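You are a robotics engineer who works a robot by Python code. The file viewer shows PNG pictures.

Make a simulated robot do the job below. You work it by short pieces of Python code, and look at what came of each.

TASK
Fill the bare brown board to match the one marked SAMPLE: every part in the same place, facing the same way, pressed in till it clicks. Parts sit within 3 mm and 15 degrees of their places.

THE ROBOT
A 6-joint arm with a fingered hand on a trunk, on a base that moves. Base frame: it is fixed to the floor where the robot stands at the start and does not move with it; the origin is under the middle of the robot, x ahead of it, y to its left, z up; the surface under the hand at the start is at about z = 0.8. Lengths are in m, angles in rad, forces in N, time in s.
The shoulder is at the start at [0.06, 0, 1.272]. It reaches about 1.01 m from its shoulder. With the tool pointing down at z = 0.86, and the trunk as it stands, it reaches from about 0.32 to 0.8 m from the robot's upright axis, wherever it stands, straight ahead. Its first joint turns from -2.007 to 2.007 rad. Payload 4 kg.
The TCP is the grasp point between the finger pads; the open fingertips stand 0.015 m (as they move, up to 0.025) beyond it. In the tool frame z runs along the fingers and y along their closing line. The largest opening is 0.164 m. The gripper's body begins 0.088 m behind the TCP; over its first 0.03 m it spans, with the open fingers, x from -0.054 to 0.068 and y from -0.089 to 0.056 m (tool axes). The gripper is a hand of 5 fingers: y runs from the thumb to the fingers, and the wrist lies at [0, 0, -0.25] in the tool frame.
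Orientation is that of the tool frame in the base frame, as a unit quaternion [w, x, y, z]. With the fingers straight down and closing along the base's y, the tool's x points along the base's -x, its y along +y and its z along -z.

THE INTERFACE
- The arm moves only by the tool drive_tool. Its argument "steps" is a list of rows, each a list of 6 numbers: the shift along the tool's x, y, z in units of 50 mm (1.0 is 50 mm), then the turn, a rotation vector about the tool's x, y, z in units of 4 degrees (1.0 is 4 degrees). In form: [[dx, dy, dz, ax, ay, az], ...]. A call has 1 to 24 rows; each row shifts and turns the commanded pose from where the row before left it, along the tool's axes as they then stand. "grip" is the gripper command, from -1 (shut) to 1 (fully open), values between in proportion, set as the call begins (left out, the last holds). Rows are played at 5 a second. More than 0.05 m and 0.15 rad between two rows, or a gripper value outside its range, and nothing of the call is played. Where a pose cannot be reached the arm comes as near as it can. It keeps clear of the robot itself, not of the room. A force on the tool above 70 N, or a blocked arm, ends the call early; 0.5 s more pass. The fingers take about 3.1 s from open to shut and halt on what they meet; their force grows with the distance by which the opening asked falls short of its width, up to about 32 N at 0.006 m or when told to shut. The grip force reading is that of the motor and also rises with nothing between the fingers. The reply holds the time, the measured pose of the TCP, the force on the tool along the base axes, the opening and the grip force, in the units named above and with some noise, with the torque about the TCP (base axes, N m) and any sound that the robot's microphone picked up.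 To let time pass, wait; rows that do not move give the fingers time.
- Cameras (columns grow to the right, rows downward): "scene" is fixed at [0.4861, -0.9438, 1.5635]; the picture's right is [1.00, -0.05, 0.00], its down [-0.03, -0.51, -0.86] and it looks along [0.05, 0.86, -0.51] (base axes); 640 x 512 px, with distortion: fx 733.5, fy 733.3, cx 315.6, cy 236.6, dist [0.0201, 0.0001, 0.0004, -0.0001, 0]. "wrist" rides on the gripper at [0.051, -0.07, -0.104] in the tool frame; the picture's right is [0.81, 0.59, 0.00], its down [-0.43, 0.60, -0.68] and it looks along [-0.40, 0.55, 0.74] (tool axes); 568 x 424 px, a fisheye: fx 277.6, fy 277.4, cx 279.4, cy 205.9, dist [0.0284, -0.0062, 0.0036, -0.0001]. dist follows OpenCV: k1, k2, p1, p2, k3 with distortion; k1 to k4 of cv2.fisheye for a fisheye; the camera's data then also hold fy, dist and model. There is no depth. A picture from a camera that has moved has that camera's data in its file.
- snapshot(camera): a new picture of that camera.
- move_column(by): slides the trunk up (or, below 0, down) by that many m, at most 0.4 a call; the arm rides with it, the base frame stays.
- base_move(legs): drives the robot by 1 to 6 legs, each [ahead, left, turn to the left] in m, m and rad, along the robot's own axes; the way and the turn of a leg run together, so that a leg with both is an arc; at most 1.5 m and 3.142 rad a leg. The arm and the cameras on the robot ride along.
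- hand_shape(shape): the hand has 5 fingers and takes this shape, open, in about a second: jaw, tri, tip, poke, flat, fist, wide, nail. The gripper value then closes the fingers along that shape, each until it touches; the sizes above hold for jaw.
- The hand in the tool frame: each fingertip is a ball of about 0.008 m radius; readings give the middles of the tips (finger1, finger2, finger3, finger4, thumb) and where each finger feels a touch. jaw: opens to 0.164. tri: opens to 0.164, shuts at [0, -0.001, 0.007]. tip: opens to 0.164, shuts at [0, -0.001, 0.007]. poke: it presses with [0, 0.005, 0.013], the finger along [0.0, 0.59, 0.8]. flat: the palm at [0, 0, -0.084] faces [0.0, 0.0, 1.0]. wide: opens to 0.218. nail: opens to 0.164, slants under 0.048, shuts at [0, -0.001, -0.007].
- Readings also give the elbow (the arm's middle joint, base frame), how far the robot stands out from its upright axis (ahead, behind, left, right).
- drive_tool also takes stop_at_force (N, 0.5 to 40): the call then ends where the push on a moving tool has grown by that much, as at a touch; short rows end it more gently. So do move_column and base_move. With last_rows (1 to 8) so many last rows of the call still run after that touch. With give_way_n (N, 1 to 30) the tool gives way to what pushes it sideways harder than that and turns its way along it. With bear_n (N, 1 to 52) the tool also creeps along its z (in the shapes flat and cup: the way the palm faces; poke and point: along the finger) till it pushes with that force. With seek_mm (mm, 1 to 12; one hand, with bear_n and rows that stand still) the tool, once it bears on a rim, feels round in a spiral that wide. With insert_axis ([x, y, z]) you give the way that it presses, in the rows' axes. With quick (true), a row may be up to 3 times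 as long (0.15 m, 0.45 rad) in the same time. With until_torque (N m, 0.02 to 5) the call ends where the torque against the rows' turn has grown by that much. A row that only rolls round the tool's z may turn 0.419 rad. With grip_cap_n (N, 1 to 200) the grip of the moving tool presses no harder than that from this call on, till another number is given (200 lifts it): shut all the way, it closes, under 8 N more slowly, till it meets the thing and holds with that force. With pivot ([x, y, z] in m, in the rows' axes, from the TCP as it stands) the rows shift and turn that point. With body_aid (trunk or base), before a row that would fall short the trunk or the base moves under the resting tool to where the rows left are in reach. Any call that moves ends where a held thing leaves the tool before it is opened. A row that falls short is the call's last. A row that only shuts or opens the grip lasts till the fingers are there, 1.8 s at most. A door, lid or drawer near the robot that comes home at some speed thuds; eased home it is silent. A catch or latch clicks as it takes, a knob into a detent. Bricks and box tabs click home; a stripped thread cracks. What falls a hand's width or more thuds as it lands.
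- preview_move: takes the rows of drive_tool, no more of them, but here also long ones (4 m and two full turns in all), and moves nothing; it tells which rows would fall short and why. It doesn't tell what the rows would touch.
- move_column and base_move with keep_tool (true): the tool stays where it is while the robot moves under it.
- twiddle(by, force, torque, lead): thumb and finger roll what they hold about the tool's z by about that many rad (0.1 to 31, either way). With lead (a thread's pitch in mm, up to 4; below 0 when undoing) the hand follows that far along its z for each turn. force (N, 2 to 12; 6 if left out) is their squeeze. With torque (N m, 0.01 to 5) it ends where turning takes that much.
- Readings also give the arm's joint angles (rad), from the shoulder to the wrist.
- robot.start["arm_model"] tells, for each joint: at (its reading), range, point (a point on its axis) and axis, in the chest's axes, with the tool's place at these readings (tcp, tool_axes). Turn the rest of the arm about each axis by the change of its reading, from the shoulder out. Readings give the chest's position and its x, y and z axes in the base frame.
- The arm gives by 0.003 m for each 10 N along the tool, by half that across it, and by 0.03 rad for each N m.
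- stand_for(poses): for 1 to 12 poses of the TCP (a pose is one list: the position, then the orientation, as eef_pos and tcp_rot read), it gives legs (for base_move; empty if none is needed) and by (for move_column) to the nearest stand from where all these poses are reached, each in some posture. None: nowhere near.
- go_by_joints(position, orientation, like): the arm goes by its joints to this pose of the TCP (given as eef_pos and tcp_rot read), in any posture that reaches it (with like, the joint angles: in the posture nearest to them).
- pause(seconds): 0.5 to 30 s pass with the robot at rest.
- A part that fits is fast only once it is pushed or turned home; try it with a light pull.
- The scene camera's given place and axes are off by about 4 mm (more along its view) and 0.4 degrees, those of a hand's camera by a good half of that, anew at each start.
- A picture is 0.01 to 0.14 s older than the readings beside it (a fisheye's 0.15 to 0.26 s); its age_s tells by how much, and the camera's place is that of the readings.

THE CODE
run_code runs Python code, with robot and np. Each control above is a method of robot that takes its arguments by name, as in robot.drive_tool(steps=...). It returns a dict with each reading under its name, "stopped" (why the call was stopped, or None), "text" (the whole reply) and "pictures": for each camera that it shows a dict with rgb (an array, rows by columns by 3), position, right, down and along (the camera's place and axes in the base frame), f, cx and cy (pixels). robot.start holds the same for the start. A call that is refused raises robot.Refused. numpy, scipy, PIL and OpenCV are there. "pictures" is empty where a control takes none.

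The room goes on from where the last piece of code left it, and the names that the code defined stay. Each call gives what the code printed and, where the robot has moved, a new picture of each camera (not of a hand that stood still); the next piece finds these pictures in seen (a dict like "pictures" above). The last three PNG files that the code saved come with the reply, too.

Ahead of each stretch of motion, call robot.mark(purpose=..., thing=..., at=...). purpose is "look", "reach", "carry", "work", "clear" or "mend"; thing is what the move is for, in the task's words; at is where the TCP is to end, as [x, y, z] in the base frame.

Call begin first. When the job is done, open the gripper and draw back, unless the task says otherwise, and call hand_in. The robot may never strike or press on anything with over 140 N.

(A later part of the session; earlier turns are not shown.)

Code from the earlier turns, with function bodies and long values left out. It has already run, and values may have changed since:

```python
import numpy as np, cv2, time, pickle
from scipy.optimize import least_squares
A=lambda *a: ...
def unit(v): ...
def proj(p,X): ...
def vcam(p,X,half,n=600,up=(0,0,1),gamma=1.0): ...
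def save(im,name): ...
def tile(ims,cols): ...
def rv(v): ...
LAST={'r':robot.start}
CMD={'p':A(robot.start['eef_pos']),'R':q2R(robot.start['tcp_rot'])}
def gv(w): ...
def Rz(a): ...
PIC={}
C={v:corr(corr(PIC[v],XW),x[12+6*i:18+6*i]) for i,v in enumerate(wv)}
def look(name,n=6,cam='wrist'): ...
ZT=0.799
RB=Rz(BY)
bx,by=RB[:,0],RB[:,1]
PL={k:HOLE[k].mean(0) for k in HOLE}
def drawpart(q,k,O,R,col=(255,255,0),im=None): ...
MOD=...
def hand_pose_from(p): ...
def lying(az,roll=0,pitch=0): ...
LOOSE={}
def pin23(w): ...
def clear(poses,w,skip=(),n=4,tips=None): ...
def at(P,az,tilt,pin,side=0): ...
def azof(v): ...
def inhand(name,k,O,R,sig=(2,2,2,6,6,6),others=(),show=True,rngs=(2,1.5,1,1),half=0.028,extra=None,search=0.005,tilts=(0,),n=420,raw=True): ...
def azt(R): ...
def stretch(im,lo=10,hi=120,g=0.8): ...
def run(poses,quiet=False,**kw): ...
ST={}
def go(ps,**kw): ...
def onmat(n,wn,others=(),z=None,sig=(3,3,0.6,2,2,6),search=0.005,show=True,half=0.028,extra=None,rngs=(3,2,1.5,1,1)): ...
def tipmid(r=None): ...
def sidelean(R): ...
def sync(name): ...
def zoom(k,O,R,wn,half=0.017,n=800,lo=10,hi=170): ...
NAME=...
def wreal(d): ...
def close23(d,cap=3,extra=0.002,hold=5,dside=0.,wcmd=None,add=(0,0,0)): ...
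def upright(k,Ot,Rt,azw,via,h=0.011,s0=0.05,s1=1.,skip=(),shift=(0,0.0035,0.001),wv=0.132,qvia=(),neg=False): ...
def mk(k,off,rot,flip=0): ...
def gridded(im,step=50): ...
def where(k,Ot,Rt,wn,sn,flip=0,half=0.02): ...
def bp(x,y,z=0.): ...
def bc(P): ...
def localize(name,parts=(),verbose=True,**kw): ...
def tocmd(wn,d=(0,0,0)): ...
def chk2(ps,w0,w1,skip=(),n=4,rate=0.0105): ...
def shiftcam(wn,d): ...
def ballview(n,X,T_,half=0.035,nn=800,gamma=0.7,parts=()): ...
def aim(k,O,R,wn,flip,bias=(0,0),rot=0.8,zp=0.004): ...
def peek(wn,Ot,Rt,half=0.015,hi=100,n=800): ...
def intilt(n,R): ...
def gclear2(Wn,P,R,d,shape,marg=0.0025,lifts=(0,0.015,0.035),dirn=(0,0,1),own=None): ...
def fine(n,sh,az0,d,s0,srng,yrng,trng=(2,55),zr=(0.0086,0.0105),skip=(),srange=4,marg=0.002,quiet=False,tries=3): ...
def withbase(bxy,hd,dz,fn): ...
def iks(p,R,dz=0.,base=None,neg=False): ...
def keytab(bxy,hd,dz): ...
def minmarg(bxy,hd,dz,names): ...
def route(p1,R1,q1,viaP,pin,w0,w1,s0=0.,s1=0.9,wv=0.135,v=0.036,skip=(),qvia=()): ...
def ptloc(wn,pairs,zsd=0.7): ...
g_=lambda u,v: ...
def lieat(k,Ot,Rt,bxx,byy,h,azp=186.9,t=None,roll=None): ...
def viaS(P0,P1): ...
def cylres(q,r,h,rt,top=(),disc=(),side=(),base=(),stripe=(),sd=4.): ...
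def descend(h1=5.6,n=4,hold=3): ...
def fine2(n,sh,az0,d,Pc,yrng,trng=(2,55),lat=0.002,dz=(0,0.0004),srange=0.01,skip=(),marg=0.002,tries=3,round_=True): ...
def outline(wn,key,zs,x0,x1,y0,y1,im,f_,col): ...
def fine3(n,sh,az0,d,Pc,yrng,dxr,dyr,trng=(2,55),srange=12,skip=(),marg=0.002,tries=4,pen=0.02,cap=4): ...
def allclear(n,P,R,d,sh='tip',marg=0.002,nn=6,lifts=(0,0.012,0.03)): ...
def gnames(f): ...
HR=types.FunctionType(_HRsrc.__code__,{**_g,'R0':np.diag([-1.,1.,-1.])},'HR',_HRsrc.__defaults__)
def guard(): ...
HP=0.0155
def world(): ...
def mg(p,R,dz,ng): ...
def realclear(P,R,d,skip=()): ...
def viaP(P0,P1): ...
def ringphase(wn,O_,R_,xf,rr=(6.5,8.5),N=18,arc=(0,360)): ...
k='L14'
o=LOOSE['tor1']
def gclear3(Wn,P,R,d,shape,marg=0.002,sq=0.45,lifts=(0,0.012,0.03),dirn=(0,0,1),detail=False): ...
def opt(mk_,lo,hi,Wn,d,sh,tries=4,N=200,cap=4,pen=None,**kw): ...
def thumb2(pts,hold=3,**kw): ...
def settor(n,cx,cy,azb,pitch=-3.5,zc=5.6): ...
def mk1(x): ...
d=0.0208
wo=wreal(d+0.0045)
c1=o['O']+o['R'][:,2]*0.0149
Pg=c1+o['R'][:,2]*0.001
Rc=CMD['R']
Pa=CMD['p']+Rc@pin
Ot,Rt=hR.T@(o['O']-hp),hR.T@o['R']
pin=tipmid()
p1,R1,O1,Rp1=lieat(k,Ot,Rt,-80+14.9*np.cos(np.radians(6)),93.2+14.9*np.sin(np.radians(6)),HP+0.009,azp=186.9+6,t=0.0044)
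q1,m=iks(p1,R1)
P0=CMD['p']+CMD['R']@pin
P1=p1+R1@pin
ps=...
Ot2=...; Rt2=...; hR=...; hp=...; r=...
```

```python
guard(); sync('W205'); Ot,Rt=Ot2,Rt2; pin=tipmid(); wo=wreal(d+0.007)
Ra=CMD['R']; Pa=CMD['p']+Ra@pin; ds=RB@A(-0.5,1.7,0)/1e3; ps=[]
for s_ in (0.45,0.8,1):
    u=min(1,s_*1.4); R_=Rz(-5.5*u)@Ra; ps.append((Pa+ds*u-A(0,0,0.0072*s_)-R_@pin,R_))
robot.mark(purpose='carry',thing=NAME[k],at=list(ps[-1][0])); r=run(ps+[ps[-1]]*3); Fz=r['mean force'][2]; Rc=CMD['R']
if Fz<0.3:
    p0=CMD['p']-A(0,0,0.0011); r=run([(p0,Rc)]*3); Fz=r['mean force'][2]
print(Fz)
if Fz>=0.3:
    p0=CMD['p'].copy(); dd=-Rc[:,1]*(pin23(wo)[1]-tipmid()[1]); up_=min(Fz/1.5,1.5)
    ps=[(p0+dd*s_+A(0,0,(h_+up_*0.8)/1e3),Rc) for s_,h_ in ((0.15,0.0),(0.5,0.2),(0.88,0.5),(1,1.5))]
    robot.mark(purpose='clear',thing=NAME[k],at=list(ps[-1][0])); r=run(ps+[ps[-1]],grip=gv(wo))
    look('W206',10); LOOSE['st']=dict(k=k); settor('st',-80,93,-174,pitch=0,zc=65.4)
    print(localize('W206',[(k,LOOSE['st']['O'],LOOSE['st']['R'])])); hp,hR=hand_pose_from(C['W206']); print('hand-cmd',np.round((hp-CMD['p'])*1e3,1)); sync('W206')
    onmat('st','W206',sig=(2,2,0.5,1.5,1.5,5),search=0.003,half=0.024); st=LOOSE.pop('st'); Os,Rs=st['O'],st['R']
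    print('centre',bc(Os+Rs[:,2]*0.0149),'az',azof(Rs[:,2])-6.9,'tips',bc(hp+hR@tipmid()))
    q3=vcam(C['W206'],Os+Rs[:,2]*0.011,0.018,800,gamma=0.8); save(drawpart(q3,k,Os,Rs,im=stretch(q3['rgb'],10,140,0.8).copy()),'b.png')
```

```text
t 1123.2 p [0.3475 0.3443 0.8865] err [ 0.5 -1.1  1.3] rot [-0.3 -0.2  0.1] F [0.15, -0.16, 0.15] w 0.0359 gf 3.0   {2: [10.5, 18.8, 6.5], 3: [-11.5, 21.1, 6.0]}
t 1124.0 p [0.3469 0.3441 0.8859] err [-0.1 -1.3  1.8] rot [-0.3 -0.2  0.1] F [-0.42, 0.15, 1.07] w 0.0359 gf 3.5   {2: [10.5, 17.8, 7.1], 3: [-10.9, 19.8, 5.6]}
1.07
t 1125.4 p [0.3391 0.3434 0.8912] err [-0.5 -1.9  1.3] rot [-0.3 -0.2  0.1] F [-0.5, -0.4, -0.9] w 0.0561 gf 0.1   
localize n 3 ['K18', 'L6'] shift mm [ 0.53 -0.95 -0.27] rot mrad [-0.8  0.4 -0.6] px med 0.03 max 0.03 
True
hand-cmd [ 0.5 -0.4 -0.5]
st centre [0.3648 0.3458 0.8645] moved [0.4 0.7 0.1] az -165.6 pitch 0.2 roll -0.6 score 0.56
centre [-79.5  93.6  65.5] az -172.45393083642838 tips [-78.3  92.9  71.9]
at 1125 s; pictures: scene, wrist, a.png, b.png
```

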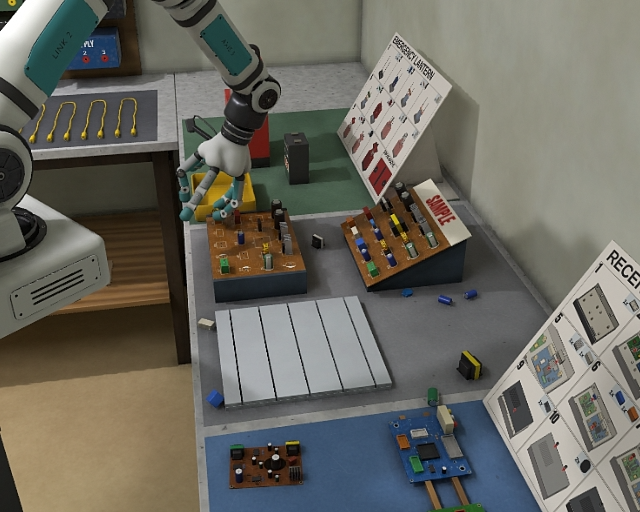

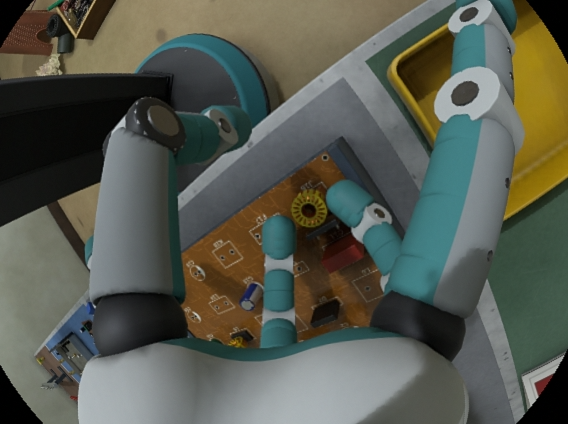

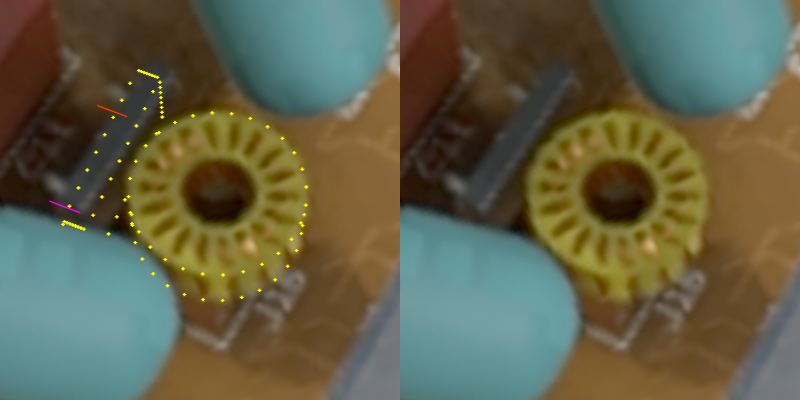

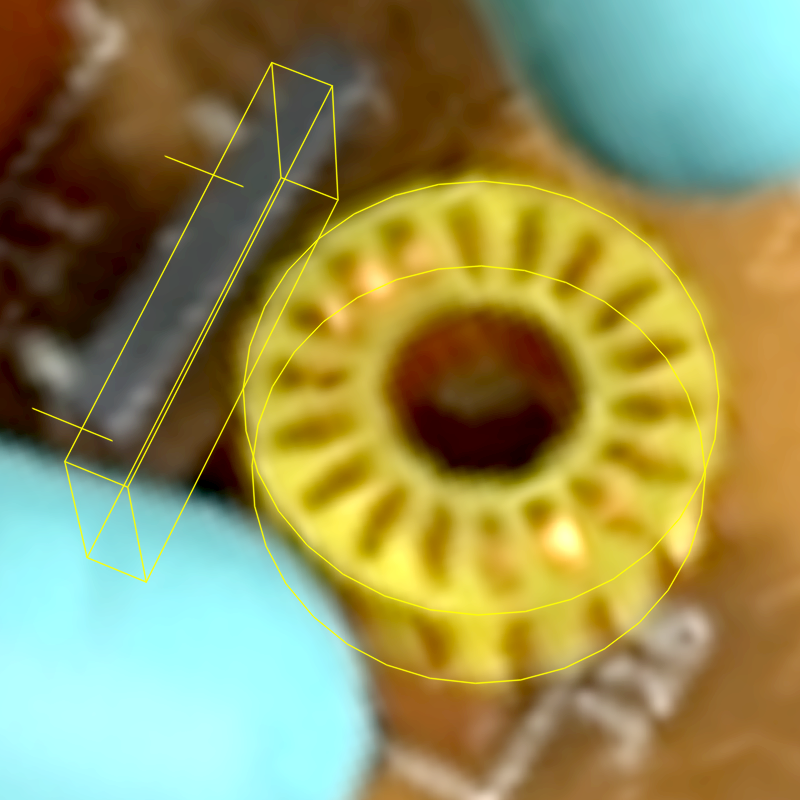

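```python
guard(); cc=Os+Rs[:,2]*0.0149
def pres(z):
    R_=Rz(z[0])@Rs; O_=cc-R_[:,2]*0.0149; u=proj(q3,O_+A([[0,-0.007,-z[1]/1e3],[0,0.007,-z[1]/1e3]])@R_.T); u=u[np.argsort(u[:,1])]; return (u-A([[208,116],[43,357]])).ravel()
so=least_squares(pres,[0,3.5]); print(so.x,np.round(so.fun)); Rs=Rz(so.x[0])@Rs; Os=cc-Rs[:,2]*0.0149; print(azof(Rs[:,2])-6.9)
print(ringphase('W206',Os,Rs,4.3*np.sign(Rs[2,0])))
save(drawpart(q3,k,Os,Rs,im=stretch(q3['rgb'],10,140,0.8).copy()),'b.png')
def lightclear(P,R,d,skip=()):
    x_=d/2+0.007; T_=A([[0.1065,-0.0346,-0.005],[x_,0.021*x_/0.0173,0.0066],[-x_,0.021*x_/0.0173,0.0066],[-0.1065,-0.0346,-0.005],[0,-0.0235*x_/0.0173,0.006]])
    return clear([(P-R@T_[[1,2]].mean(0),R)],0.03,skip=skip,n=4,tips=T_)
Pp=cc.copy()
for t in (-48,-51):
    for az_ in (2,4,6): print(t,az_,lightclear(Pp,HR(az_+6.9,t),d))
for t in (36,39,42):
    for sd in (0,4,7): print(t,sd,realclear(PL['L14']+A(0,0,0.0140),HR(186.9,t,sd),d),mg(*at(PL['L14']+A(0,0,0.014),186.9,t,pin23(0.032),sd),0,True))
```

```text
[-7.686   4.0089] [ 0.  5. -1. -3.]
-180.1398899190609
[(16, 3.12, 16.5), (17, 6.31, 3.6), (18, 2.8, 13.6), (19, 5.72, 14.7), (20, 2.65, 13.7)]
-48 2 [(-2.4, 'bin', 'f1.0', 0), (1.7, 'bJ16', 'f3.0', 0), (1.9, 'board', 'th.0', 0), (23.1, 'table', 'th.1', 0)]
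-48 4 [(1.2, 'bin', 'f1.0', 0), (1.6, 'bJ16', 'f3.0', 0), (1.8, 'board', 'th.0', 0), (23.1, 'table', 'th.1', 0)]
-48 6 [(1.6, 'bJ16', 'f3.0', 0), (1.7, 'board', 'th.0', 0), (4.8, 'bin', 'f1.0', 0), (23.1, 'table', 'th.1', 0)]
-51 2 [(-4.3, 'bin', 'f1.0', 0), (0.1, 'board', 'th.0', 0), (1.7, 'bJ16', 'f3.0', 0), (20.5, 'table', 'th.1', 0)]
-51 4 [(-0.6, 'bin', 'f1.0', 0), (0.0, 'board', 'th.0', 0), (1.6, 'bJ16', 'f3.0', 0), (20.5, 'table', 'th.1', 0)]
-51 6 [(-0.0, 'board', 'th.0', 0), (1.6, 'bJ16', 'f3.0', 0), (2.9, 'bin', 'f1.0', 0), (20.5, 'table', 'th.1', 0)]
36 0 [(-0.6, 'bJ20', 'f2.1', 0), (4.2, 'bL9', 'th.n', 0), (5.7, 'board', 'f2.n', 0)] 0.19(q3)
36 4 [(0.8, 'bJ20', 'f2.1', 0), (4.4, 'bL9', 'th.n', 0), (4.9, 'board', 'f3.n', 0)] 0.23(q3)
36 7 [(2.1, 'bJ20', 'f2.1', 0), (4.3, 'board', 'f3.0', 0), (4.5, 'bL9', 'th.n', 0)] 0.26(q3)
39 0 [(-2.0, 'bJ20', 'f2.1', 0), (5.9, 'board', 'f2.n', 0), (6.1, 'bL9', 'th.n', 0)] 0.14(q6)
39 4 [(-0.6, 'bJ20', 'f2.1', 0), (5.1, 'board', 'f3.0', 0), (6.3, 'bL9', 'th.n', 0)] 0.22(q3)
39 7 [(0.7, 'bJ20', 'f2.1', 0), (4.4, 'board', 'f3.0', 0), (6.4, 'bL9', 'th.n', 0)] 0.25(q3)
42 0 [(-3.4, 'bJ20', 'f2.1', 0), (6.0, 'board', 'f2.0', 0), (8.0, 'bL9', 'th.n', 0)] 0.08(q6)
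42 4 [(-2.0, 'bJ20', 'f2.1', 0), (5.1, 'board', 'f3.0', 0), (8.2, 'bL9', 'th.n', 0)] 0.21(q3)
42 7 [(-0.7, 'bJ20', 'f2.1', 0), (4.4, 'board', 'f3.0', 0), (8.3, 'bL9', 'th.n', 0)] 0.24(q3)
at 1125 s; pictures: b.png
```

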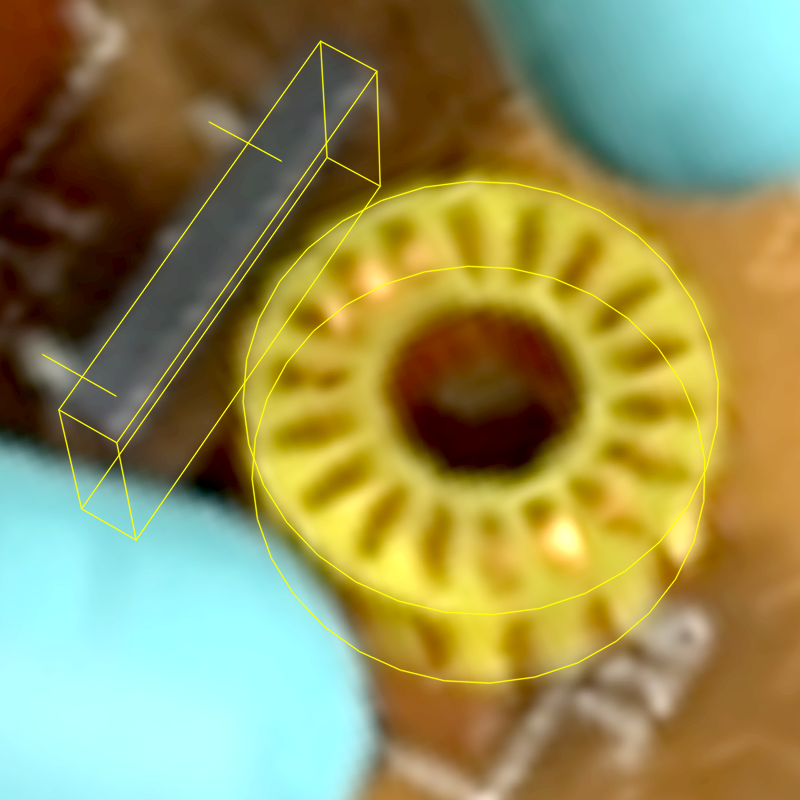

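```python
guard(); LB=-52; azL=6.5+6.9; pin=pin23(wo); Pp=cc+Rs[:,2]*0.002; Ph=Pp+A(0,0,0.013)
pb,Rb=at(Ph,azL,LB,pin); qb,mb=iks(pb,Rb,neg=True); print(np.round(qb,2),mb)
LOOSE['st']=dict(k=k,O=Os,R=Rs)
ps=route(pb,Rb,qb,[(0.25,Ph+A(0,0,0.001)+bx*0.002),(0.6,Ph+A(0,0,0.004))],pin,wo,wo,s0=0.05,s1=1.0,wv=0.125); c=chk2(ps,wo,wo) if ps else None
LOOSE.pop('st')
if ps and c[0][0]>2:
    robot.mark(purpose='reach',thing=NAME[k],at=list(pb)); r=go(ps+[ps[-1]])
    look('W207',10); look('S104',8,'scene'); hp,hR=hand_pose_from(C['W207']); print('hand-cmd',np.round((hp-CMD['p'])*1e3,1),'tips',bc(hp+hR@tipmid()))
    q,im=zoom(k,Os,Rs,'W207',half=0.03,n=700,lo=10,hi=170); save(tile([im,ballview('W207',cc,hp+A(LAST['r']['fingertips'])[[1,2]]@hR.T,half=0.03,nn=700,parts=[('J16',PL['J16'],RB)])],2),'a.png')
    save(ballview('S104',cc,hp+A(LAST['r']['fingertips'])[[1,2,4]]@hR.T,half=0.05,nn=700,parts=[('J16',PL['J16'],RB),(k,Os,Rs)]),'b.png')
```

```text
[-0.68  0.78  0.    2.17  1.38 -0.86 -0.23] 0.39130877256638197
  crossing band -0.5 0.25 4
15 rows every row is in reach [(2.5, 'st', 'f3.0', 5), (8.0, 'bJ16', 'f3.n', 4), (12.1, 'board', 'th.0', 14), (15.9, 'bin', 'f1.0', 14)]
t 1128.8 p [0.3371 0.3378 0.8617] err [-1.3 -1.9  2.1] rot [-0.1  0.   0.3] F [0.3, -0.7, 0.8] w 0.056 gf 0.0   
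  q [-0.675, 0.771, 0.0, 2.19, 1.365, -0.857, -0.223]
hand-cmd [-1.5 -3.3  0.8] tips [-83.7  90.2  80.4]
at 1129 s; pictures: scene, wrist, a.png, b.png
```

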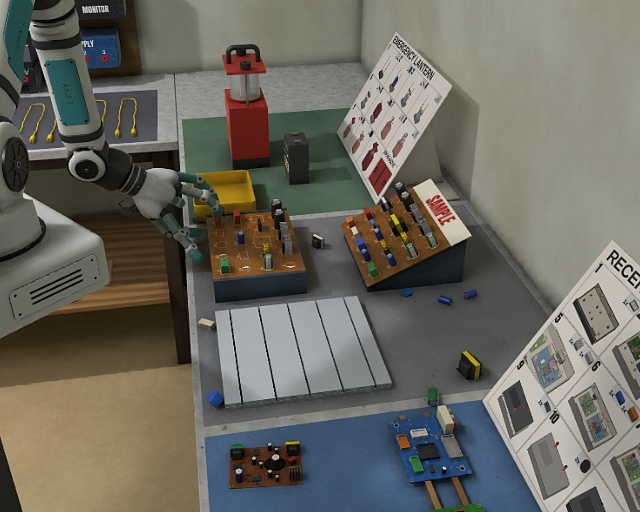

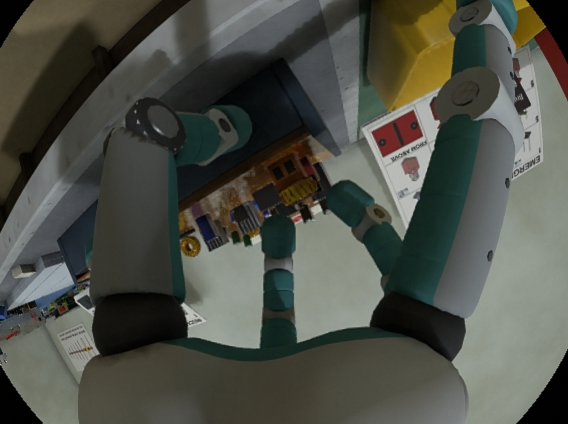

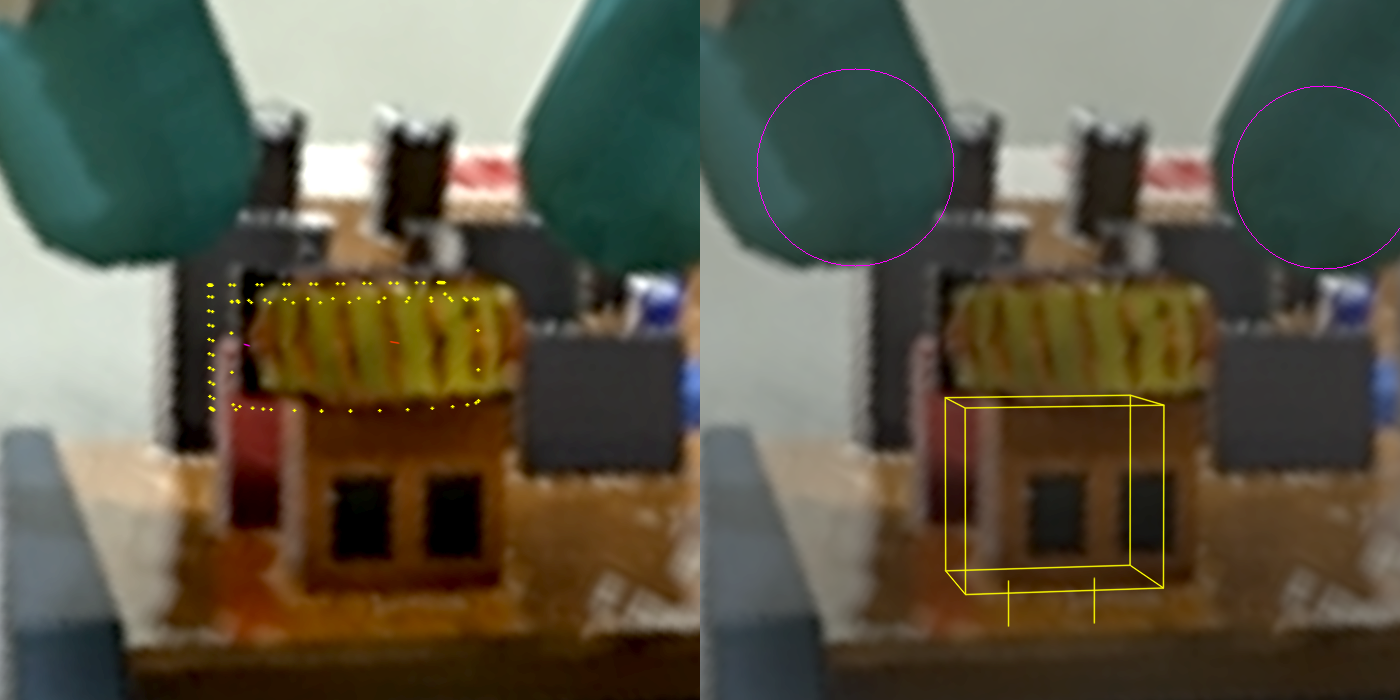

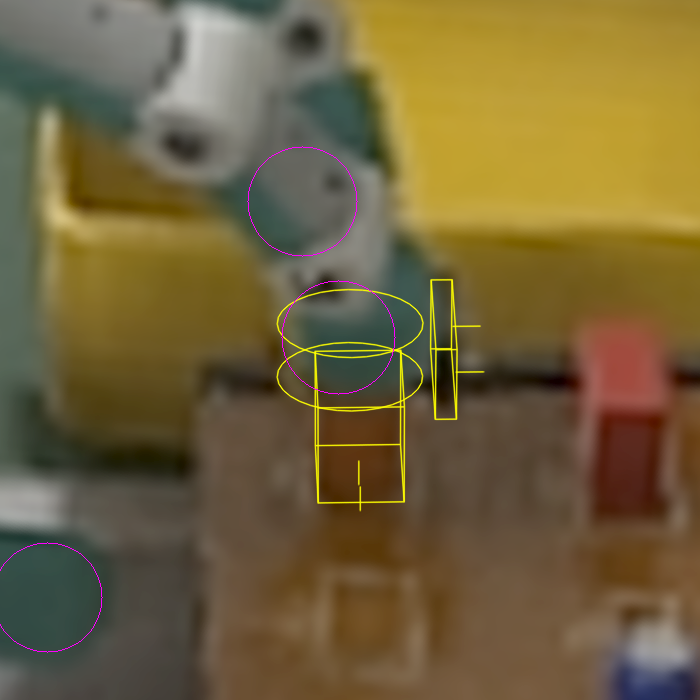

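```python
guard(); shiftcam('W207',RB@A(1.2,2.8,-0.5)/1e3); hp,hR=hand_pose_from(C['W207']); sync('W207'); pin=tipmid(); print('tips',bc(hp+hR@pin),'target',bc(Pp))
Rc=CMD['R']; Pa=hp+hR@pin; dv=Pp+A(0,0,0.0004)-Pa; p0=CMD['p'].copy()
ps=[(p0+dv*A(u,u,v),Rc) for u,v in ((0.6,0.25),(1,0.58),(1,0.86),(1,1))]
LOOSE['st']=dict(k=k,O=Os,R=Rs); print(clear(ps,wo,n=5)); LOOSE.pop('st')
robot.mark(purpose='reach',thing=NAME[k],at=list(ps[-1][0])); r=run(ps+[ps[-1]]*2)
look('W208',8); tocmd('W208'); hp,hR=hand_pose_from(C['W208'])
q,im=zoom(k,Os,Rs,'W208',half=0.03,n=700,lo=10,hi=170); save(tile([im,ballview('W208',cc,hp+A(LAST['r']['fingertips'])[[1,2]]@hR.T,half=0.03,nn=700,parts=[('J16',PL['J16'],RB)])],2),'a.png')
```

```text
tips [-82.5  93.   79.9] target [-81.5  93.6  65.5]
[(1.7, 'st', 'f3.0', 3), (3.9, 'bJ16', 'f3.0', 3), (6.3, 'table', 'th.1', 3), (11.3, 'board', 'f2.0', 3), (15.6, 'bin', 'f1.0', 1)]
t 1130.1 p [0.3369 0.3382 0.8466] err [-1.7 -1.8  0.7] rot [0.  0.1 0.3] F [0.0, 0.31, -0.43] w 0.056 gf 0.0   
moved [ 0.9 -0.8 -1.6] [0. 0. 0.]
at 1130 s; pictures: scene, wrist, a.png
```

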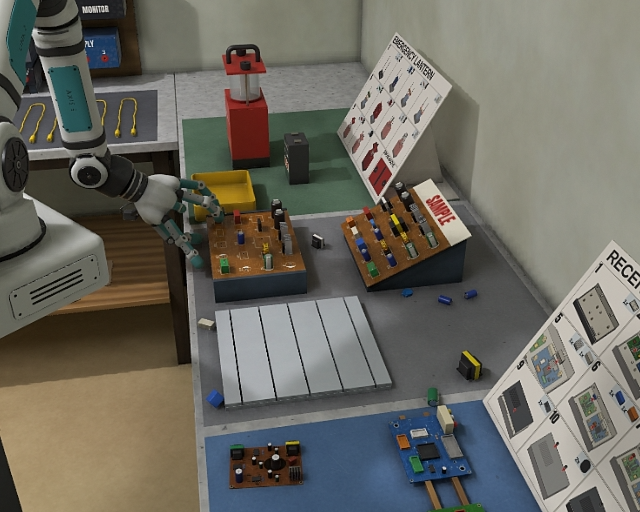

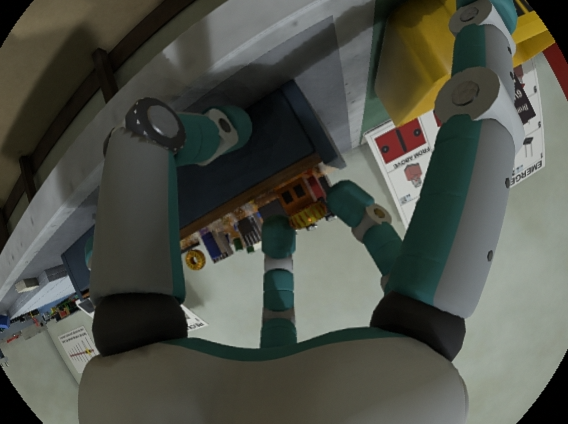

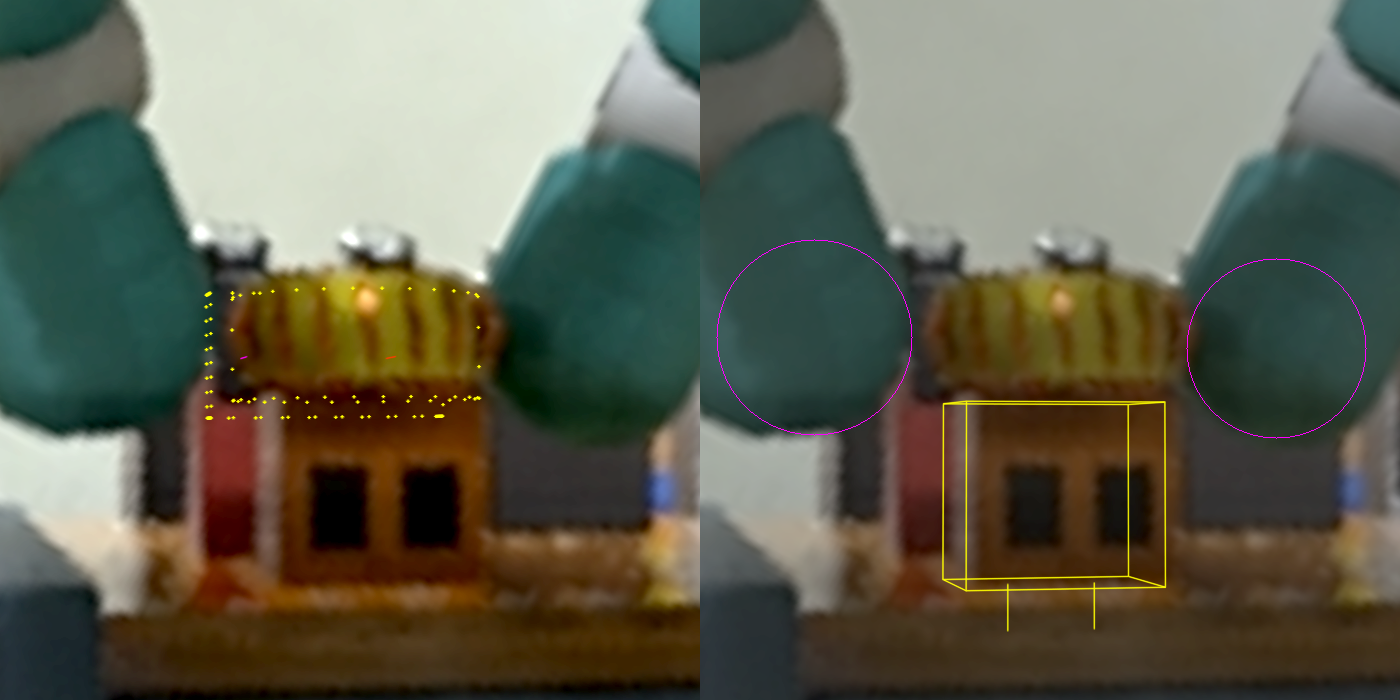

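```python
robot.mark(purpose='reach',thing=NAME[k],at=list(CMD['p']))
r=close23(d,2.0,extra=0.002,add=A(0,0,0.0008)-by*0.0008); print(np.round(A(r['fingertips'])*1e3,1).tolist())
look('W209',6); tocmd('W209',RB@A(0,0.9,-1.0)/1e3); hp,hR=hand_pose_from(C['W209'])
print('tips',bc(hp+hR@tipmid()),'disc',bc(cc))
q,im=zoom(k,Os,Rs,'W209',half=0.03,n=700,lo=10,hi=170); save(tile([im,ballview('W209',cc,hp+A(LAST['r']['fingertips'])[[1,2]]@hR.T,half=0.03,nn=700,parts=[('J16',PL['J16'],RB)])],2),'a.png')
sync('W209'); Rs2=lying(azof(Rs[:,2]),0); Rs2=Rs2 if Rs2[:,0]@Rs[:,0]>0 else lying(azof(Rs[:,2]),180)
Rs3=rv(np.cross(Rs2[:,2],A(0,0,1))*np.radians(3))@Rs2
cen_=hp+hR@tipmid()-Rs3[:,2]*0.001; O_=cen_-Rs3[:,2]*0.0149; Ot,Rt=hR.T@(O_-hp),hR.T@Rs3
ps,flip,Ot2,ok=upright(k,Ot,Rt,186.9,viaP,h=0.011,s0=0.1,s1=0.92,shift=(0,0.002,0.001),neg=True,wv=0.19); print(ok,clear(ps[1:],0.032,n=4))
```

```text
t 1132.0 p [0.3429 0.3389 0.853 ] err [-0.1 -1.4  0.6] rot [0.  0.1 0.3] F [-0.2, 0.0, 0.0] w 0.0423 gf 2.2   {2: [11.3, 22.8, 6.8], 3: [-11.1, 21.7, 5.6]}
  tips [[18.2, 22.7, 6.1], [-18.2, 22.5, 4.5], [-0.4, -28.3, 6.3]]
[[106.1, -35.3, -5.1], [18.2, 22.7, 6.1], [-18.2, 22.5, 4.5], [-105.6, -34.2, -4.9], [-0.4, -28.3, 6.3]]
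moved [ 1.   2.  -1.4] [-0.1  0.9 -1. ]
tips [-81.5  94.   66.9] disc [-79.5  93.6  65.5]
flip 180 [-172.7   35.2] side 6.8 [-0.26  0.53  0.    2.32  1.52 -0.54  2.43] 0.25
20 rows, max 18 mm 0.18 rad clear [(0.5, 'bin', 'f1.0', 0), (1.0, 'board', 'f4.0', 0), (3.8, 'bJ16', 'f3.0', 0)]
  at the end [(1.6, 'board', 'f3.0', 0), (2.9, 'bJ20', 'f2.1', 0), (7.3, 'bL9', 'th.n', 0)]
  part clear [(5.0, 'board'), (17.3, 'bJ16'), (28.1, 'bC13')]
   every row is in reach
True [(7.8, 'bin', 'f1.0', 0), (8.7, 'board', 'th.0', 0), (13.3, 'bJ16', 'f3.0', 0), (13.5, 'bC13', 'f3.1', 18)]
at 1136 s; pictures: scene, wrist, a.png
```

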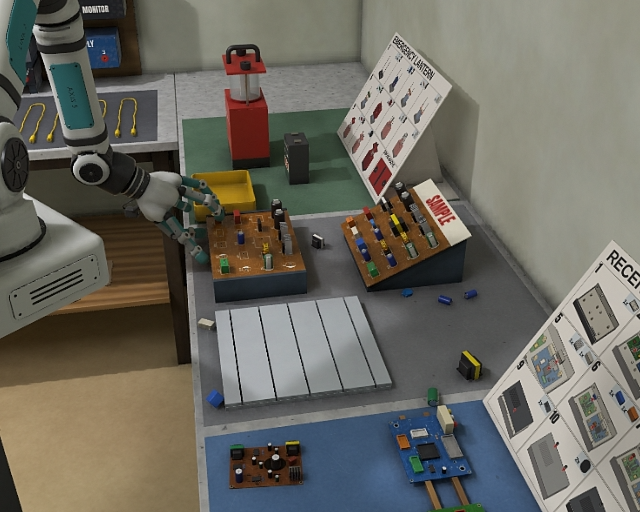

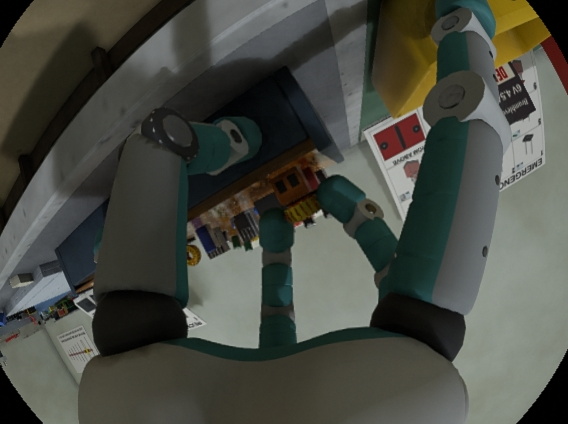

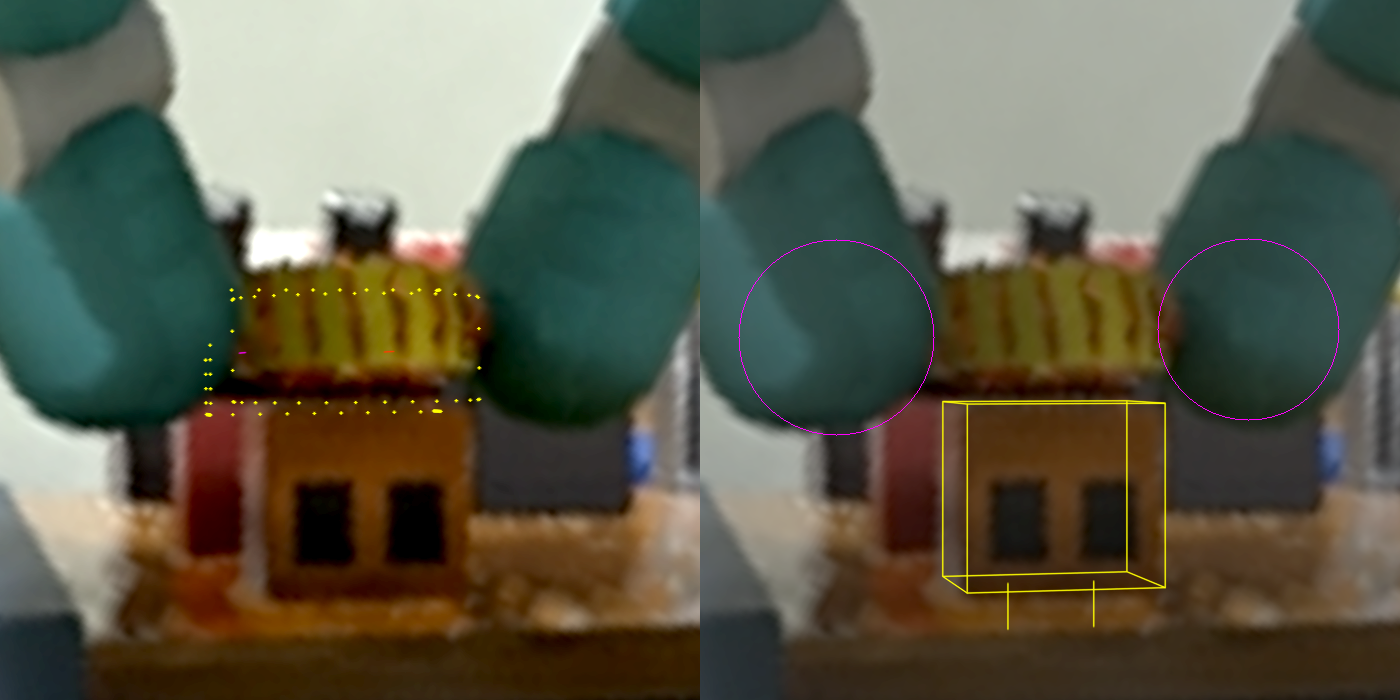

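```python
robot.mark(purpose='carry',thing=NAME[k],at=list(ps[-1][0]))
r=run([(0.5*(CMD['p']+ps[0][0])-bx*0.001,CMD['R']),ps[0]],quiet=True); r=go(ps[1:]+[ps[-1]],grip_cap_n=4.8)
O,R=where(k,Ot2,Rt,'W210','S105',flip)
q,im=zoom(k,O,R,'W210',half=0.017,n=900,lo=8,hi=110); save(tile([gridded(q['rgb'].copy()),im],2),'b.png')
hp,hR=hand_pose_from(C['W210']); print(bc(C['W210']['position']),'tips',RB.T@(hp+hR@tipmid()-PL[k])*1e3,np.round(A(r['fingertips'])*1e3,1).tolist())
```

```text
t 1141.1 p [0.4323 0.2172 0.8891] err [ 0.3 -1.8  2.4] rot [ 0.2 -0.2  0. ] F [0.4, 0.2, -0.1] w 0.0398 gf 4.7   {2: [10.4, 21.2, 6.6], 3: [-10.9, 19.9, 6.5]}
  q [-0.26, 0.518, 0.0, 2.332, 1.506, -0.545, 2.435]
localize n 6 ['C15', 'C19', 'C5', 'T8', 'V12'] shift mm [1.41 0.58 0.28] rot mrad [ 0.9 -3.2 -0.1] px med 0.11 max 0.29 
hand-cmd [ 1.9 -0.6  1.8]
off mm [ 2.  -0.7 12.7] pins [ 2.  -0.7  8.7] rot deg [ 0.2 -0.4  0.2]
[-29.2 -77.1 221.5] tips [ 2.7047 -1.8781 27.2006] [[94.6, -30.5, 3.4], [18.7, 21.8, 6.0], [-16.8, 19.9, 6.1], [-95.3, -31.1, 2.2], [-0.1, -24.3, 5.6]]
at 1148 s; pictures: scene, wrist, a.png, b.png
```

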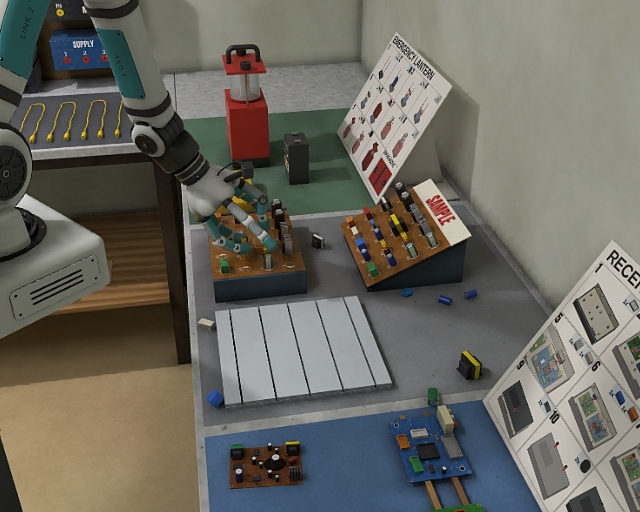

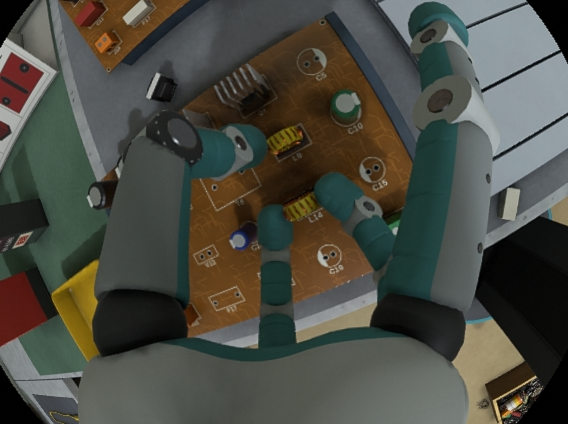

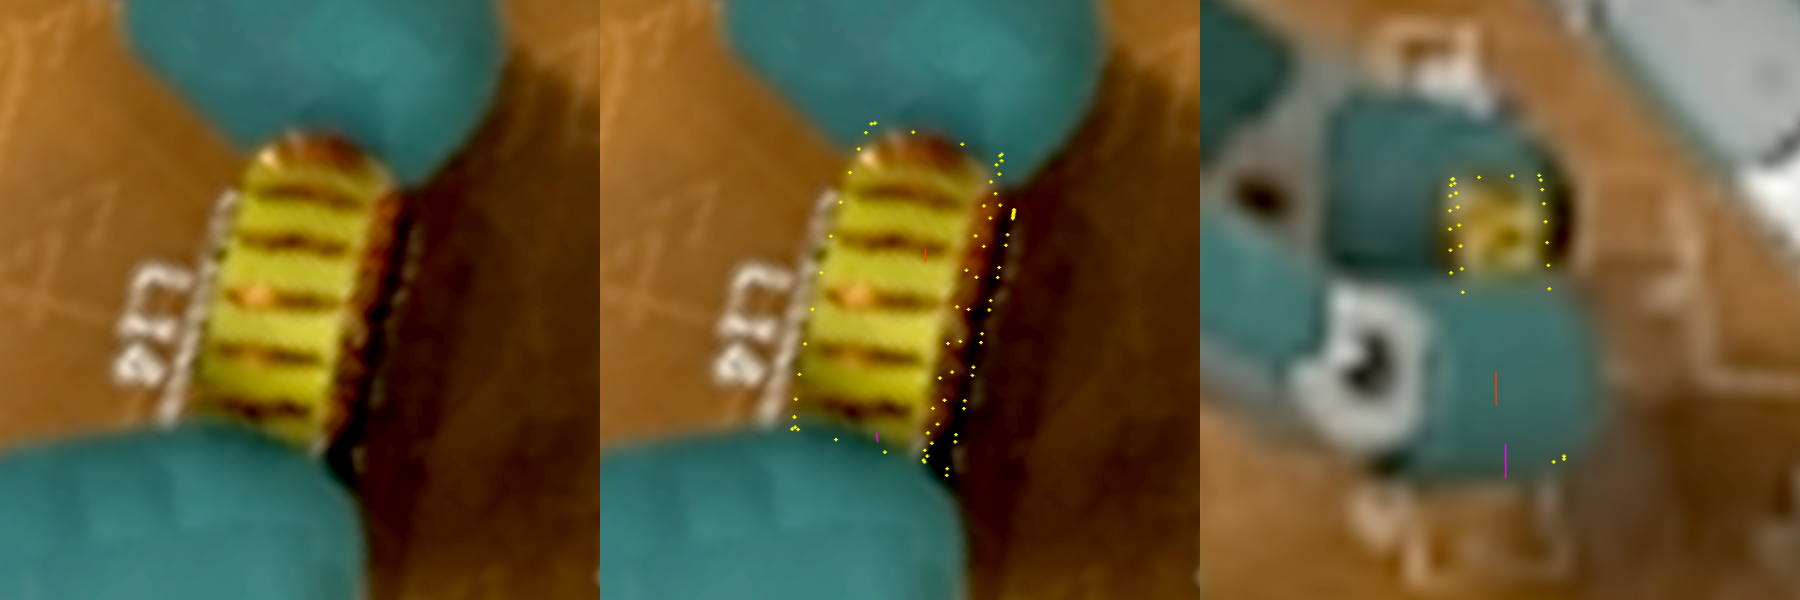

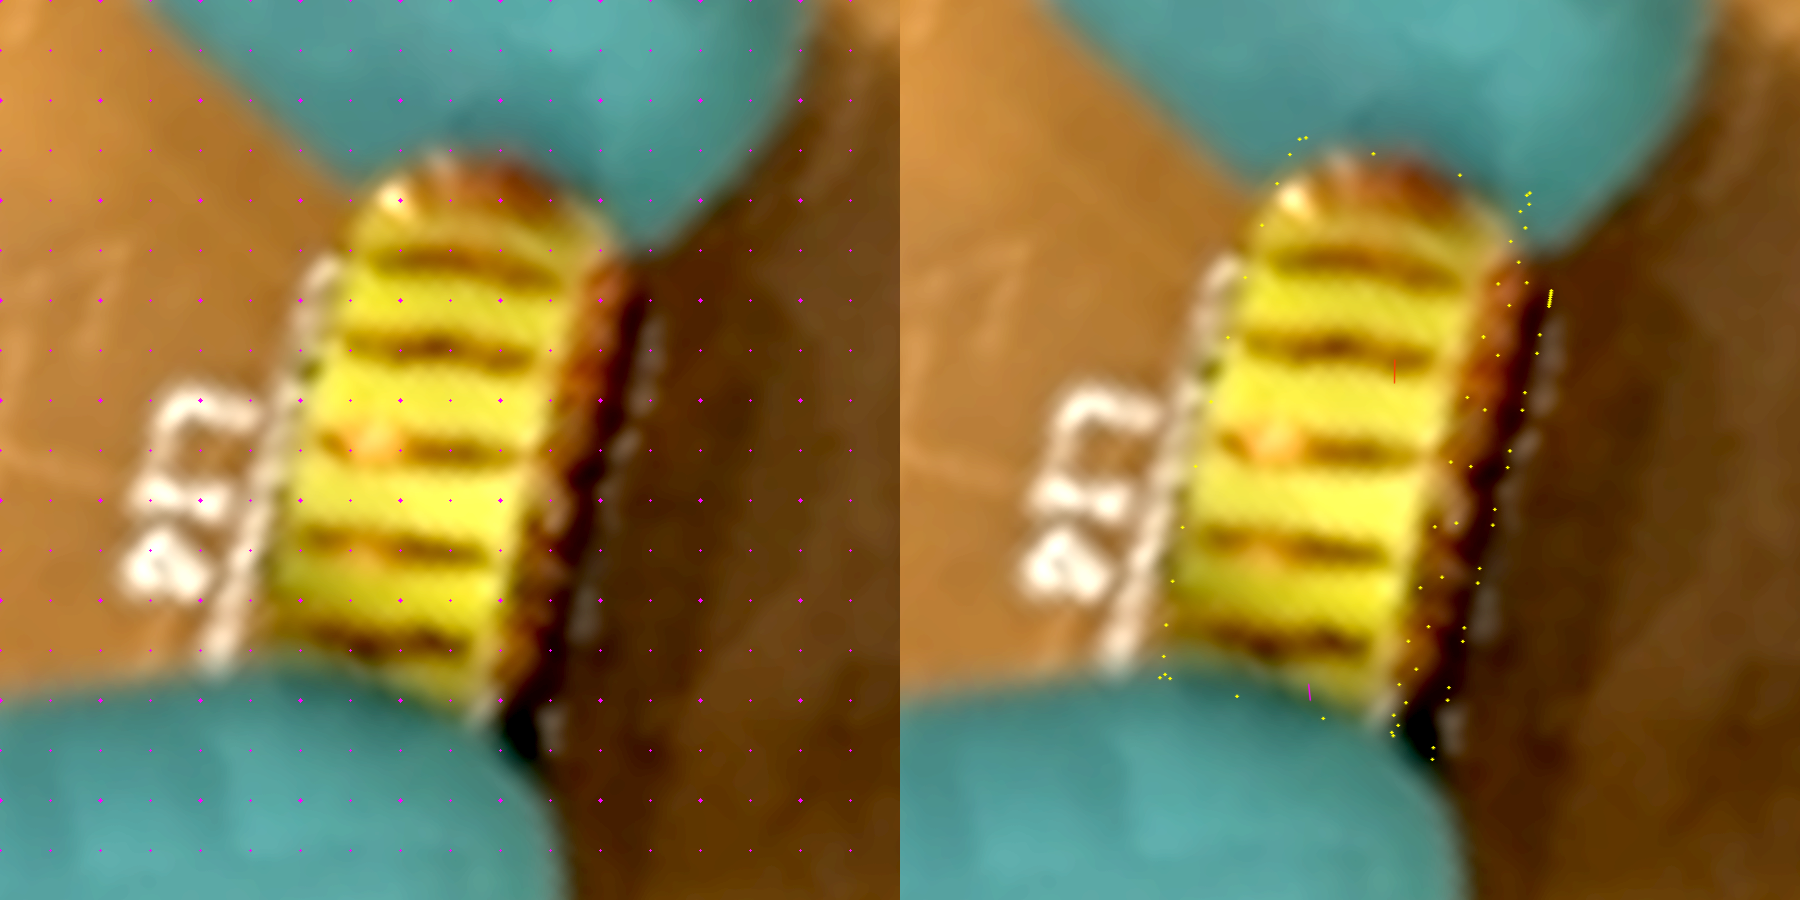

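```python
def wirefit(kk,wn,O,R,q,pts,sil,flip,rsd=1.5,zsd=1.5,dbx=0.):
    hp,hR=hand_pose_from(C[wn]); c0=O+R[:,2]*0.0149; tz=(hp+hR@A(PIC[wn]['tips'])[[1,2]].mean(0))[2]
    th=np.radians(np.arange(-90,91,20.))
    def fn(z):
        R_=rv(bx*np.radians(z[2]))@R; c_=c0+RB@A(dbx,z[0],z[1])/1e3; return c_-R_[:,2]*0.0149,R_
    def rs(z):
        O_,R_=fn(z); u=proj(q,O_+np.c_[0*th,10.9*np.sin(th),14.9+10.9*np.cos(th)]/1e3@R_.T); out=[]
        e=unit(u[-1]-u[0])
        for p_ in pts: j=np.argmin(np.linalg.norm(u-p_,axis=1)); out.append((u[j]-p_)@e/5)
        ff=np.radians(np.arange(0,360,2.)); v=proj(q,O_+np.c_[0*ff,11.2*np.sin(ff),14.9+11.2*np.cos(ff)]/1e3@R_.T)
        for p_ in sil: s_=np.sign((p_-v.mean(0))@e); out.append(((v@e*s_).max()-p_@e*s_)/8)
        cx_=(hR.T@(O_+R_[:,2]*0.0149-hp))[0]*1e3
        return np.r_[out,(cx_-0.1)/0.4,z[2]/rsd,((O_+R_[:,2]*0.0149)[2]-tz)*1e3/zsd]
    so=least_squares(rs,[0,0,0.]); O_,R_=fn(so.x); cov=np.linalg.inv(so.jac.T@so.jac); g_=A(1,0,18.9*np.pi/180)
    print(np.round(so.x,2),np.round(so.fun,1),'off',np.round(RB.T@(O_-PL[kk])*1e3,1),'pins',np.round(RB.T@(O_-R_[:,2]*0.004-PL[kk])*1e3,2),'sd %.2f'%np.sqrt(g_@cov@g_)); return O_,R_
# check on L9 (went in with the pins taken as 0.75,0.6)
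g_keep=MOD['L9']['g']; O9,R9=mk('L9',(1.6,-0.6,11.9),(-0.1,-0.4,0.2),180); q9=vcam(C['W190'],O9+R9[:,2]*0.01225,0.017,900)
wirefit('L9','W190',O9,R9,q9,A([(412,198),(410,283),(412,385),(415,490),(412,597)]),A([(408,95)]),180,rsd=2.5,dbx=-1.2)
O2,R2_=wirefit(k,'W210',O,R,q,A([(460,262),(438,347),(416,448),(393,545),(372,640)]),A([(485,155)]),flip,dbx=-0.33)
```

```text
[0.44 0.56 2.88] [-0.8 -0.5  0.2  1.1 -0.8 -1.9 -0.5  1.2  1.1] off [ 0.4  0.6 12.5] pins [0.43 0.78 8.48] sd 0.62
[-0.57 -1.81  1.2 ] [-1.  -0.7 -0.2  1.1  0.1 -1.   0.3  0.8 -0.9] off [ 1.6 -1.  10.9] pins [ 1.67 -0.86  6.94] sd 0.52
at 1148 s; pictures: none, as the robot has not moved
```

```python
guard(); O,R=O2+A(0,0,0.0006)-by*0.0001,R2_; hp,hR=hand_pose_from(C['W210']); Ot,Rt=hR.T@(O-hp),hR.T@R
print(aim(k,O,R,'W210',flip)); p0_,R0_=ST['zero']; print(np.round(azt(R0_),1),clear([(p0_-A(0,0,0.002),R0_)],0.03,n=4,tips=A(LAST['r']['fingertips'])))
r=descend(6.2)
O,R,im=peek('W211',Ot,Rt,half=0.016,hi=90,n=900); q4=vcam(C['W211'],O+R[:,2]*0.0126,0.016,900); save(tile([im,gridded(stretch(q4['rgb'],8,110,0.8))],2),'a.png')
```

```text
11.542708428068927
[-172.8   34.9] [(1.7, 'bJ20', 'f2.1', 0), (2.0, 'board', 'f3.0', 0), (5.2, 'bD7', 'f4.0', 0), (7.4, 'bL9', 'th.n', 0)]
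t 1149.5 p [0.4298 0.2194 0.8833] err [-0.5 -1.   2.1] rot [ 0.1 -0.2  0.3] F [-0.04, -0.08, -0.23] w 0.0398 gf 4.5   {2: [11.1, 21.1, 7.1], 3: [-10.9, 20.2, 6.2]}
localize n 6 ['C15', 'C19', 'C5', 'T8', 'V12'] shift mm [ 0.12 -0.05 -0.76] rot mrad [ 3.7 -4.8 -1.6] px med 0.10 max 0.39 
hand-cmd [ 1.3 -0.2  1.3] off [-0.5  0.4  5.7] pins [-0.5  0.4  1.7]
at 1151 s; pictures: scene, wrist, a.png
```

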